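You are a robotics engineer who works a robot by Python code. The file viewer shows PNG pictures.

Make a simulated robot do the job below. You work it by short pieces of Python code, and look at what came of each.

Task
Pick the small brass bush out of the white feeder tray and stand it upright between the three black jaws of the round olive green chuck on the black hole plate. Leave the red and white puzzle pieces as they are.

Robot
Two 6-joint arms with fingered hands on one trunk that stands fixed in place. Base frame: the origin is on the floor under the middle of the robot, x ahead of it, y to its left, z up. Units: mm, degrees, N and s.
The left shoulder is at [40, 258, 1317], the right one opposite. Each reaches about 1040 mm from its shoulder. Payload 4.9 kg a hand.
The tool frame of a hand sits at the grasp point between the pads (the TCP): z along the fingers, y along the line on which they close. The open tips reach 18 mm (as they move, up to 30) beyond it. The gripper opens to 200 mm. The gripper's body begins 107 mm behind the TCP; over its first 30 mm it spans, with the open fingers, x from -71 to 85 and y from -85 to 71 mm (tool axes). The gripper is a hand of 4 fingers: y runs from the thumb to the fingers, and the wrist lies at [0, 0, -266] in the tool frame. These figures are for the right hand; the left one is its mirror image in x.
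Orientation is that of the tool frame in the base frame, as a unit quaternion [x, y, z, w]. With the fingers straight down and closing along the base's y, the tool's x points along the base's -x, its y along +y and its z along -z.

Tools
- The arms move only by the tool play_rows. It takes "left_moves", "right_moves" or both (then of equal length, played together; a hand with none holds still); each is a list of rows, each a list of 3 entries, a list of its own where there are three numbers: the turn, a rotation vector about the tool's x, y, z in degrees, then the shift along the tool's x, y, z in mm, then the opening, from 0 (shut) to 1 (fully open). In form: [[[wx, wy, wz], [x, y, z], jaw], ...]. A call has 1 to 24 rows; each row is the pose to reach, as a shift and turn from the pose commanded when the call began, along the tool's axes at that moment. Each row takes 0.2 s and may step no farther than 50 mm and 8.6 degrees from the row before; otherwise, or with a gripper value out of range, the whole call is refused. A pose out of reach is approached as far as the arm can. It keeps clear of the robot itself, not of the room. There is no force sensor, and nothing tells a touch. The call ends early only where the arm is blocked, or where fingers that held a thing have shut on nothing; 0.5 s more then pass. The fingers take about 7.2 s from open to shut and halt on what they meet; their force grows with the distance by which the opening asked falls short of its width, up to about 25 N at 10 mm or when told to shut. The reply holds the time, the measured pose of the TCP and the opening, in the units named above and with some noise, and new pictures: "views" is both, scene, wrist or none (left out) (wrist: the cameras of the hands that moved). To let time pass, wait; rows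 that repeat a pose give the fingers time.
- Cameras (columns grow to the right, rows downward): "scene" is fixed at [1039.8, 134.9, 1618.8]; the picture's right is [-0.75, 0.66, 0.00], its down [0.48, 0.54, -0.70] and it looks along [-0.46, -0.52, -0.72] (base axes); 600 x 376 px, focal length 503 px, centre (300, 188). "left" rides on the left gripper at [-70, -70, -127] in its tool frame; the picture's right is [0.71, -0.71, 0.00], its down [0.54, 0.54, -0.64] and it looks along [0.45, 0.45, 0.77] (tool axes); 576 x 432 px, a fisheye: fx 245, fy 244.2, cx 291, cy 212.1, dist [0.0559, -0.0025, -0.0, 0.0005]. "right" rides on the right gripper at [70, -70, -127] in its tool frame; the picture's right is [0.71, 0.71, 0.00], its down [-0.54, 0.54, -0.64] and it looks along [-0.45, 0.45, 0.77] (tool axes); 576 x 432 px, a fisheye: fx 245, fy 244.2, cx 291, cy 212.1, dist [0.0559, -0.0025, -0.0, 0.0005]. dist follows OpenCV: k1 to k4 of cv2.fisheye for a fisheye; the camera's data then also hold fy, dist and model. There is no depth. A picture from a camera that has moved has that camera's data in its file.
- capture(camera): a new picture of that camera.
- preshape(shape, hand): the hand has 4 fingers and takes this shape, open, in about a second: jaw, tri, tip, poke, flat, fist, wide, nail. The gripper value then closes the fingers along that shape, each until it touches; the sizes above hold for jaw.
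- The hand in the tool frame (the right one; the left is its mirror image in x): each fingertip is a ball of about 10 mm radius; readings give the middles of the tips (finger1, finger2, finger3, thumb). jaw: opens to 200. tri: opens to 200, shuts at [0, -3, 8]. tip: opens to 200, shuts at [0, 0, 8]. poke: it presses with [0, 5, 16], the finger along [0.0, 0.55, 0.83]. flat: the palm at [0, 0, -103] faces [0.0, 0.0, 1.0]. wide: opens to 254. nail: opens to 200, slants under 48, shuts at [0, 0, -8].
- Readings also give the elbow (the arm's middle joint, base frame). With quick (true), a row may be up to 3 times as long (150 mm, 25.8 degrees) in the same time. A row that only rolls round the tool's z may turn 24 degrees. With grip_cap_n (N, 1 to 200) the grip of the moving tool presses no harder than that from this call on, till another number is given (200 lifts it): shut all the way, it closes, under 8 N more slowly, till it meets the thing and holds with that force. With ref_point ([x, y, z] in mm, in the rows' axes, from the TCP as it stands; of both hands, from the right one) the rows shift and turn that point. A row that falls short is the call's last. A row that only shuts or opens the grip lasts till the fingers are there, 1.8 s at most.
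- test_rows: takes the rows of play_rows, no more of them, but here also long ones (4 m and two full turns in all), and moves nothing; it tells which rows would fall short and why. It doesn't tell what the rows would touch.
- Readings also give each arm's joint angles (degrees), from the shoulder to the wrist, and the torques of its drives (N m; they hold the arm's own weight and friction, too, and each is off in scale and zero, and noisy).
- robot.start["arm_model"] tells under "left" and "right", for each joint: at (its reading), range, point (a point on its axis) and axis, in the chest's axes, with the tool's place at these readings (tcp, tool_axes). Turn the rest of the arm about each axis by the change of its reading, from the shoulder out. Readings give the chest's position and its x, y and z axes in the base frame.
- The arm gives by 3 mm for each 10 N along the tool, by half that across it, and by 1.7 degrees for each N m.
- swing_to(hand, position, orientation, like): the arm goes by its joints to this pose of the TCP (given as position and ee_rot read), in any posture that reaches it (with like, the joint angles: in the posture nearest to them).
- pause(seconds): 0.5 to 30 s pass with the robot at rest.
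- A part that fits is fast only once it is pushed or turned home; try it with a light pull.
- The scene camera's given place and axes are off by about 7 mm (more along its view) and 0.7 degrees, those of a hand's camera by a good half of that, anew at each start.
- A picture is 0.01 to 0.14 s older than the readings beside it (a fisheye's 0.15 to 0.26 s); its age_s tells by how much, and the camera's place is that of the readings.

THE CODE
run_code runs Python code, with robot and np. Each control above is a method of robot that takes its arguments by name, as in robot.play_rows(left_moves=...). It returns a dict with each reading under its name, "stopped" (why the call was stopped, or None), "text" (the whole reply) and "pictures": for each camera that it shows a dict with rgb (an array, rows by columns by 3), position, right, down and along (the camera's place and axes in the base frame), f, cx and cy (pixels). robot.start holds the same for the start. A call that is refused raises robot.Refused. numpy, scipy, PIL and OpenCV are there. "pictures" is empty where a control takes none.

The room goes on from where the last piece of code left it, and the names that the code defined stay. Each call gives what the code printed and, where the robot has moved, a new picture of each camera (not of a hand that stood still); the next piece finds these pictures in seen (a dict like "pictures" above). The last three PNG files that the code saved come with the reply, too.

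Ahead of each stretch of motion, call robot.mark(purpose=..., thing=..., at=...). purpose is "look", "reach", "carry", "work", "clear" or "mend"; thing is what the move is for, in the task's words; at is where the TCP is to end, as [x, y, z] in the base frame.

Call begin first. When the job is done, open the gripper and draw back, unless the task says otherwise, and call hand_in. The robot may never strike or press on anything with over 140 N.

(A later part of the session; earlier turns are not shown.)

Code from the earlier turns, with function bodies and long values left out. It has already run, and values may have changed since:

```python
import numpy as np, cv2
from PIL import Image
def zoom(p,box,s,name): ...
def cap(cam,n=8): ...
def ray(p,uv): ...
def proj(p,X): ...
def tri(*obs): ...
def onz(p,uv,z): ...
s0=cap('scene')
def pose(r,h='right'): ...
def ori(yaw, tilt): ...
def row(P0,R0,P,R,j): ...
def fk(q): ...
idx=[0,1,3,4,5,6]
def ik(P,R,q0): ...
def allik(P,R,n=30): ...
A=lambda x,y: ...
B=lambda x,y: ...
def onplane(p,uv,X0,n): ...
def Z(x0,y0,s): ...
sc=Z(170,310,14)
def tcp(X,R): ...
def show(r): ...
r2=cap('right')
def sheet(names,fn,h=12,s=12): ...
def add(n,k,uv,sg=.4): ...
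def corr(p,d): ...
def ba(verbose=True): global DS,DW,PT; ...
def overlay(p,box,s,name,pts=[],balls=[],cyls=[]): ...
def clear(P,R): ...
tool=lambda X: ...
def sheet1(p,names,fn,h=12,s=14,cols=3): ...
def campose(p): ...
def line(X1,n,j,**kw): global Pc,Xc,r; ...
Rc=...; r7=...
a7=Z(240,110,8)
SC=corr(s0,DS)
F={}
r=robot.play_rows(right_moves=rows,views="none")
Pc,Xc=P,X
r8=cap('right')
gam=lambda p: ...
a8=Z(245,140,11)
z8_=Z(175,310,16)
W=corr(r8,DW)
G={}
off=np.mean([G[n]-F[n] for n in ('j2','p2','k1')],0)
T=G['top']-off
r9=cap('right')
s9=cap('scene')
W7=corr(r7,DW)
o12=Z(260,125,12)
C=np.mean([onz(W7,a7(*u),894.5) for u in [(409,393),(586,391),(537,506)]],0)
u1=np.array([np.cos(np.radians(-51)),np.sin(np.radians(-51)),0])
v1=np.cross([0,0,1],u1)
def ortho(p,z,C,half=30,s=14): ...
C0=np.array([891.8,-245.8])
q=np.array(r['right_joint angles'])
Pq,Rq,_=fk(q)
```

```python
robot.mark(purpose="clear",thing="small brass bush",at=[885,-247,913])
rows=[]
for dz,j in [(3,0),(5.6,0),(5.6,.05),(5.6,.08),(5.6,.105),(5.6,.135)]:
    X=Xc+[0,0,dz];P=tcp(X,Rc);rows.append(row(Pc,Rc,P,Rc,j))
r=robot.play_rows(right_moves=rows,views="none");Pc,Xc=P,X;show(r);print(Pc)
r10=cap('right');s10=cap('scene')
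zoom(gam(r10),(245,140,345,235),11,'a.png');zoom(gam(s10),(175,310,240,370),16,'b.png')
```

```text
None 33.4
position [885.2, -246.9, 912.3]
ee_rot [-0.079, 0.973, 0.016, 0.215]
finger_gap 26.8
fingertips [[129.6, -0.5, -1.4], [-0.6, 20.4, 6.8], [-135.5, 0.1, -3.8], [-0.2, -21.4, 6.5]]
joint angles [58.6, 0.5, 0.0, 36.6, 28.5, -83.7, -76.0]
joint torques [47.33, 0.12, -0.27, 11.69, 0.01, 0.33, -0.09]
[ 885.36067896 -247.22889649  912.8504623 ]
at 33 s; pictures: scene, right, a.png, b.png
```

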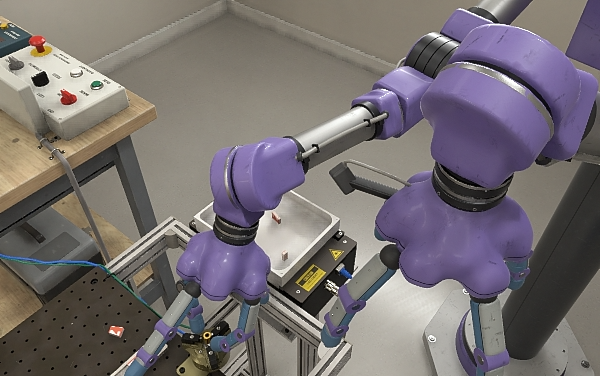

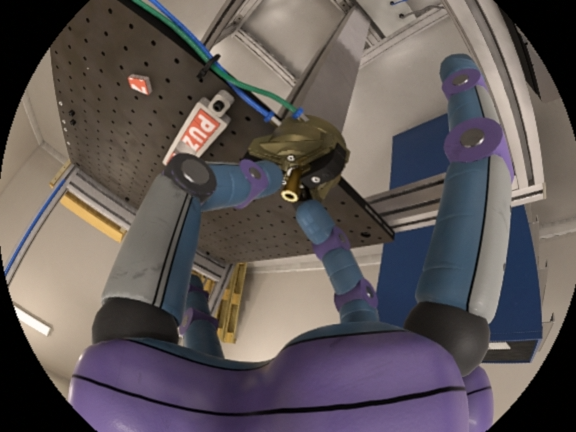

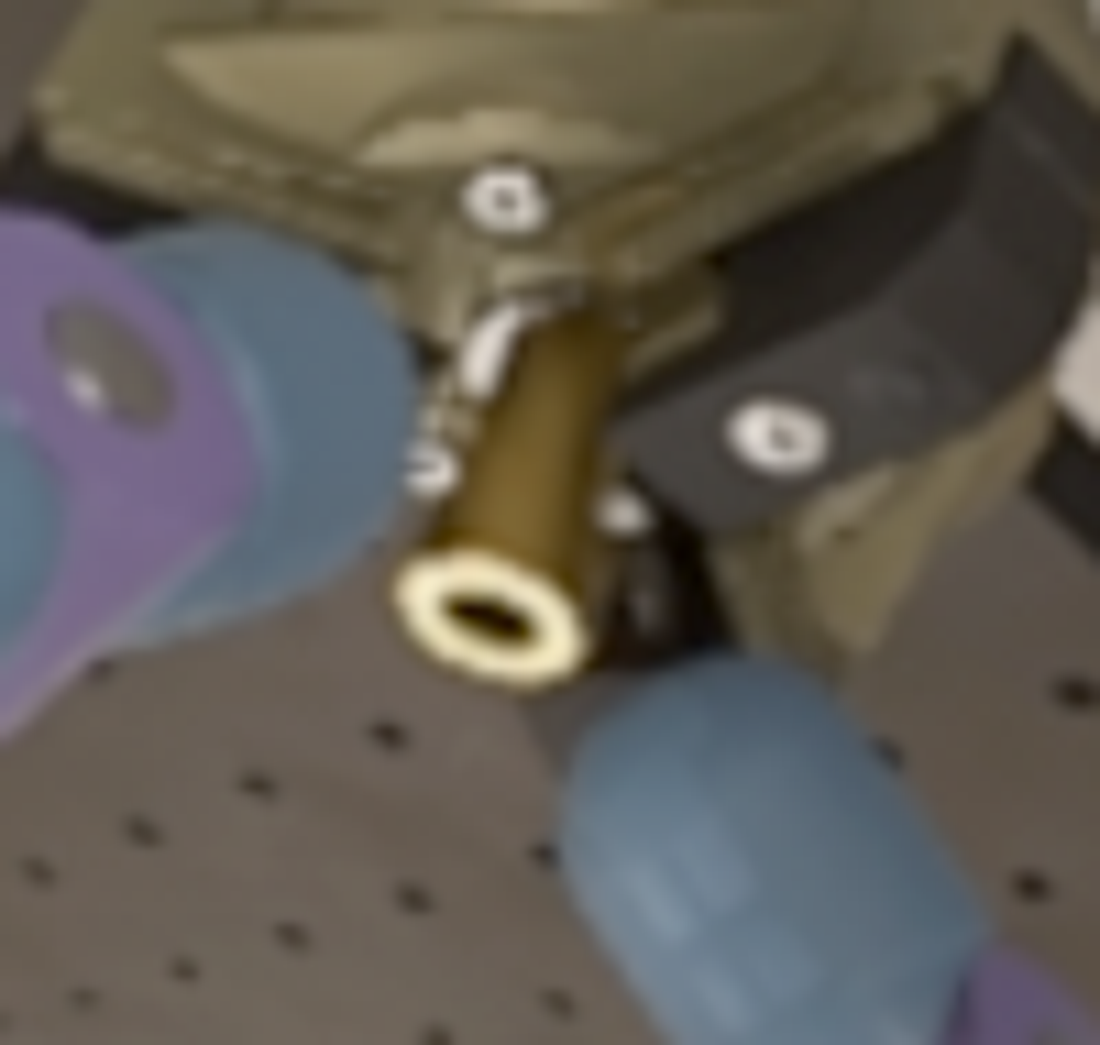

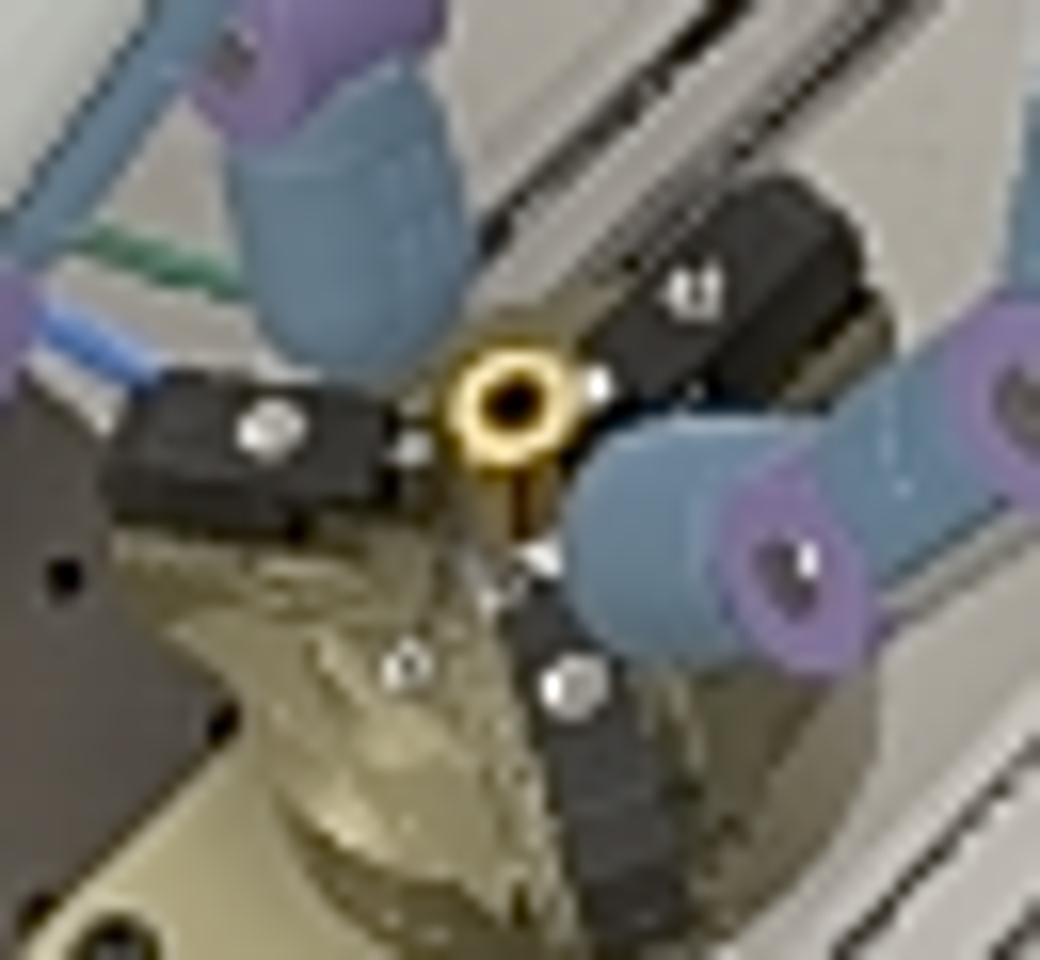

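```python
W=corr(r10,DW);G={}
for n,u,w in [('j2',a8(779,436),sc(678,255)),('p2',a8(625,513),sc(590,338)),('k1',a8(506,198),sc(497,342)),('top',a8(490,617),z8_(513,405))]:
    G[n],e=tri((W,u),(SC,w));print(n,G[n],e,G[n]-F[n])
off=np.mean([G[n]-F[n] for n in ('j2','p2','k1')],0);T=G['top']-off;print('top rel. seat',T-[891.8,-245.8,878.6])
overlay(W,(265,155,325,215),16,'a.png',cyls=[(onz(W,a8(490,617),G['top'][2]),6,22)])
```

```text
j2 [ 868.7 -248.2  896.2] [0.4, 0.4] [0.8 1.1 2.5]
p2 [ 882.1 -245.9  896.9] [0.4, 0.4] [0.6 1.3 2.5]
k1 [ 886.8 -260.8  881.1] [0.5, 0.5] [0.8 1.1 2.5]
top [ 890.5 -246.   903.6] [0.3, 0.3] [ -4.9  -0.9 -28.6]
top rel. seat [-2.03333333 -1.36666667 22.5       ]
at 33 s; pictures: a.png
```

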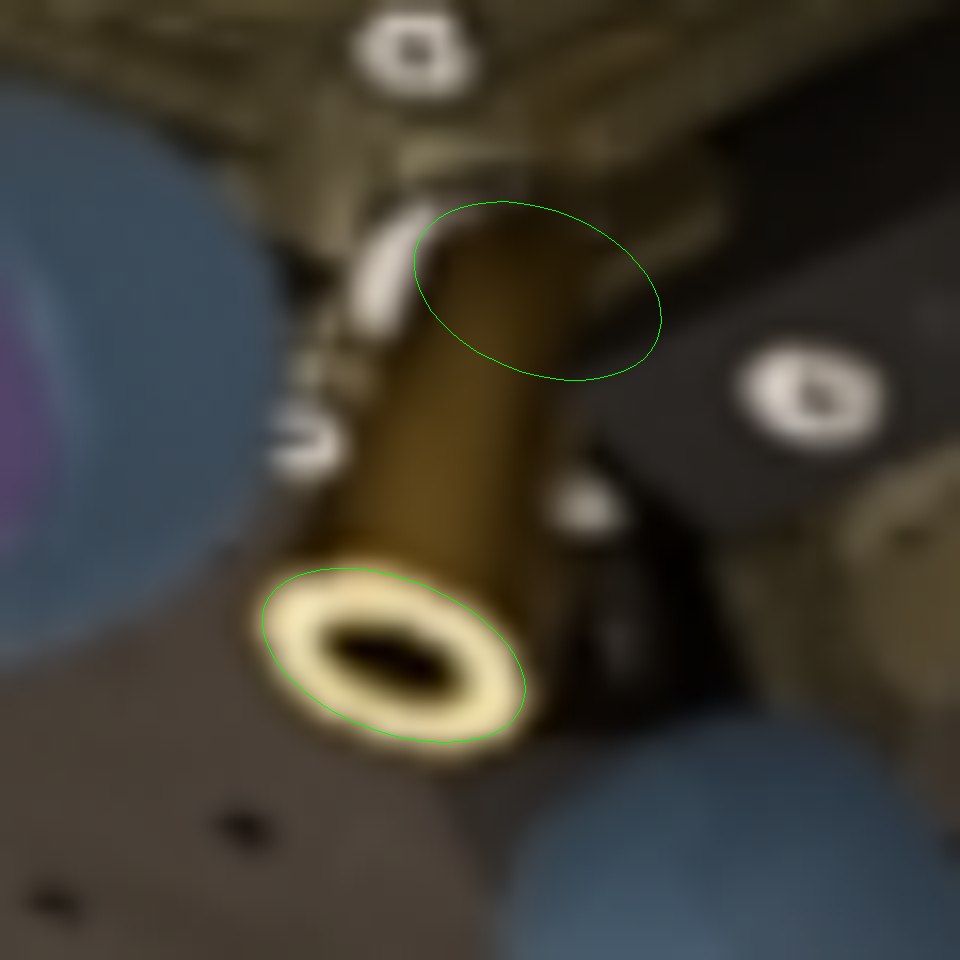

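```python
rows=[];N=12
for i in range(1,N+1):
    s=i/N;h=s*s*(3-2*s);X=Xc+np.array([-45*h*h,-45*h*h,125*h]);P=tcp(X,Rc);rows.append(row(Pc,Rc,P,Rc,.135+.365*s))
t=robot.test_rows(right_moves=rows)['text'];print(t)
if t.startswith('every row'):
    robot.mark(purpose="clear",thing="small brass bush",at=P.round().tolist())
    r=robot.play_rows(right_moves=rows,views="none");Pc,Xc=P,X;show(r)
    r11=cap('right');s11=cap('scene')
    u,v=proj(corr(r11,DW),[890,-247,895])[0].astype(int)
    zoom(gam(r11),(u-40,v-40,u+40,v+40),12,'a.png')
    Image.fromarray(np.hstack([s0['rgb'][160:376,95:350],s11['rgb'][160:376,95:350]])).resize((1530,648),Image.BICUBIC).save('b.png')
    zoom(gam(s11),(175,310,240,370),16,'c.png')
```

```text
every row is in reach
right fingertips at the last pose, as now bent (base frame): [[724.0, -311.0, 984.0], [841.0, -271.0, 1032.0], [960.0, -273.0, 1098.0], [847.0, -312.0, 1031.0]]
None 36.2
position [840.5, -292.1, 1035.3]
ee_rot [-0.078, 0.973, 0.015, 0.216]
finger_gap 98.9
fingertips [[145.0, 0.2, -12.1], [-0.7, 58.1, 8.5], [-141.9, -0.6, -9.7], [0.2, -59.4, 7.7]]
joint angles [54.3, 5.0, 0.0, 62.7, 45.1, -113.1, -63.5]
joint torques [46.76, 2.85, -0.18, 11.24, 0.13, 0.36, -0.08]
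at 36 s; pictures: scene, right, a.png, b.png, c.png
```

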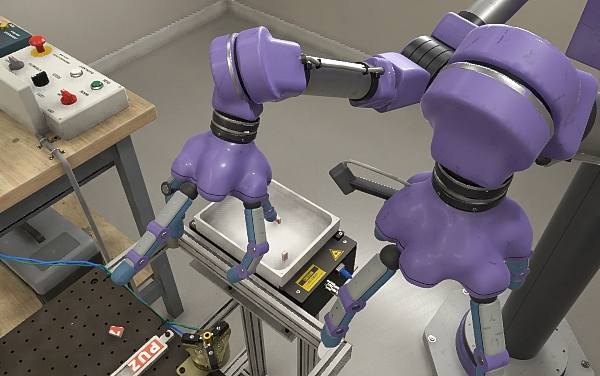

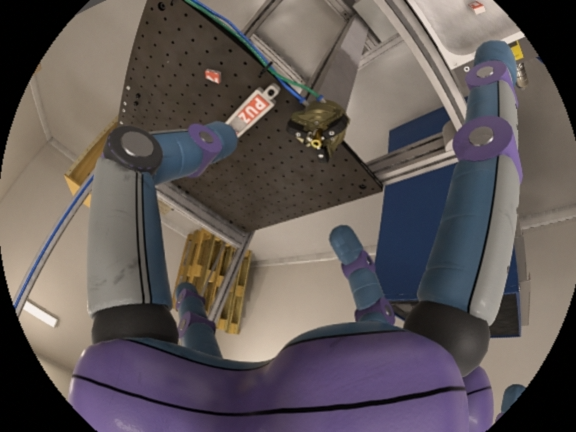

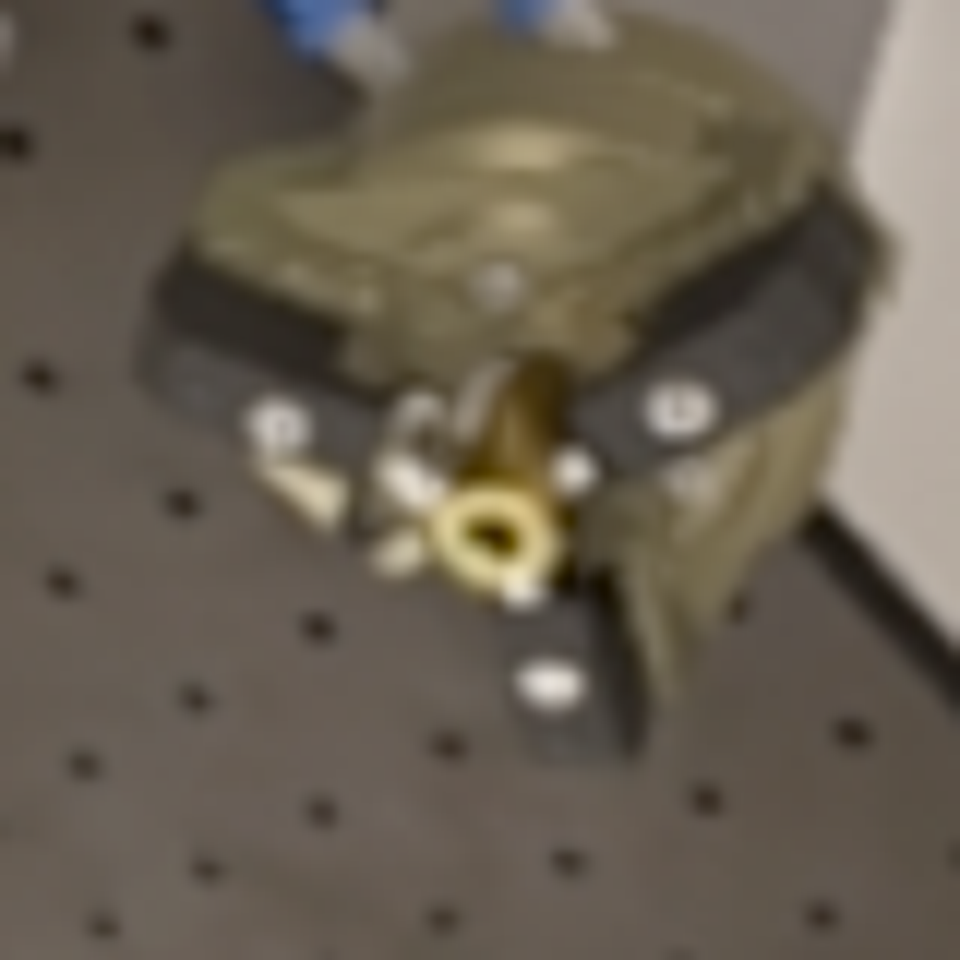

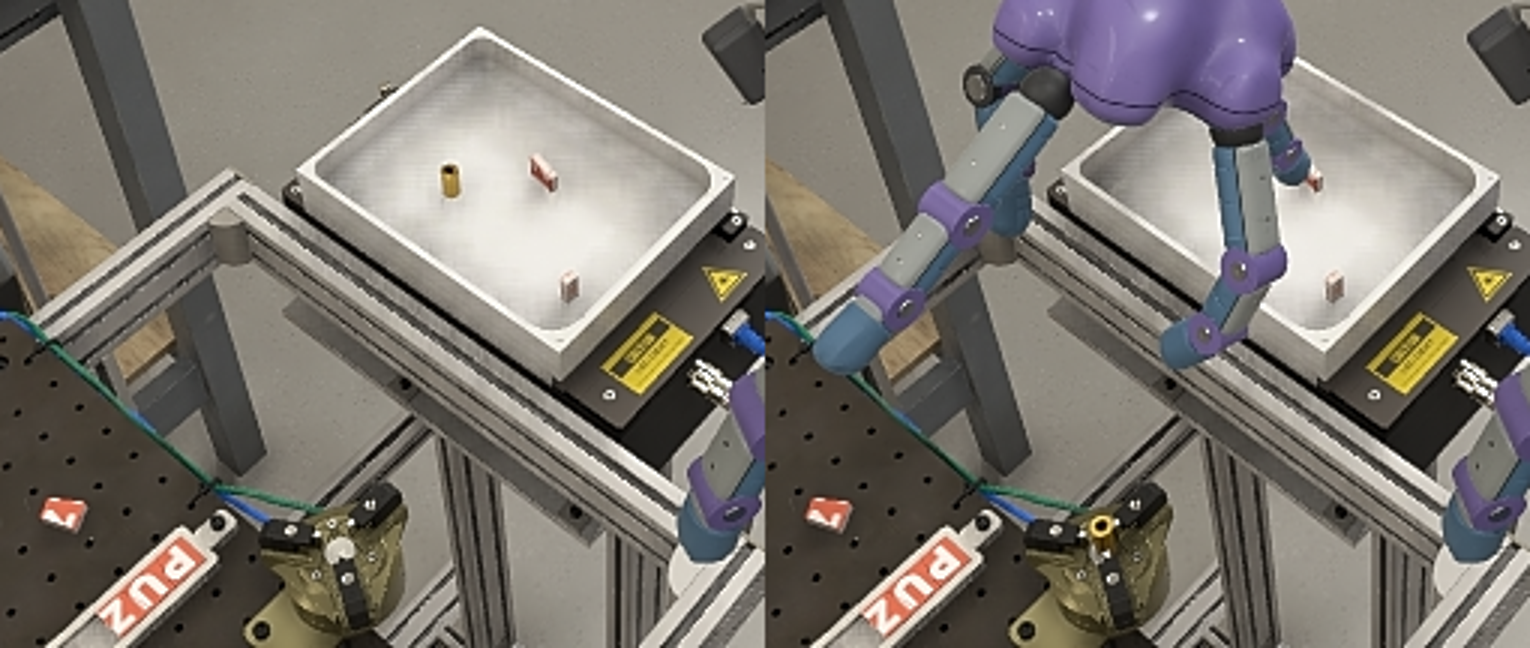

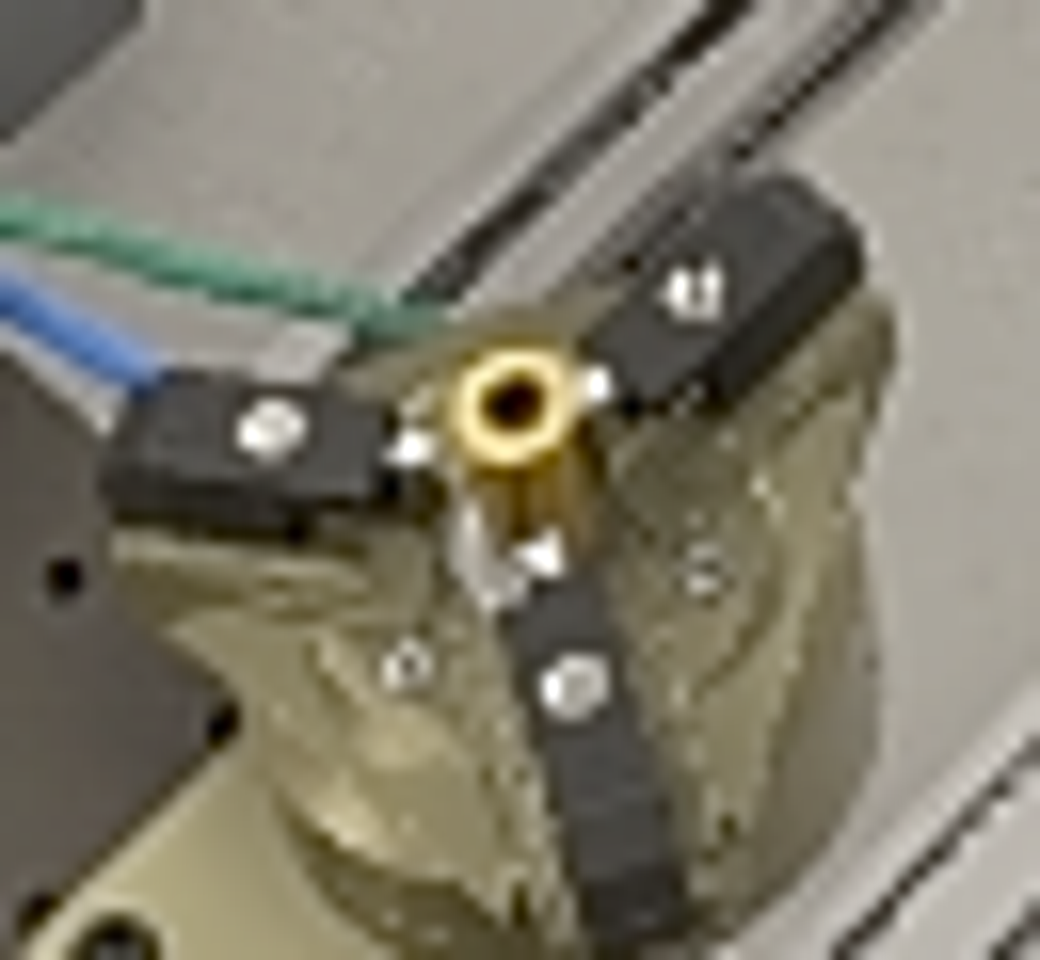

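Request:
hand_in()

```text
Handed in.
```

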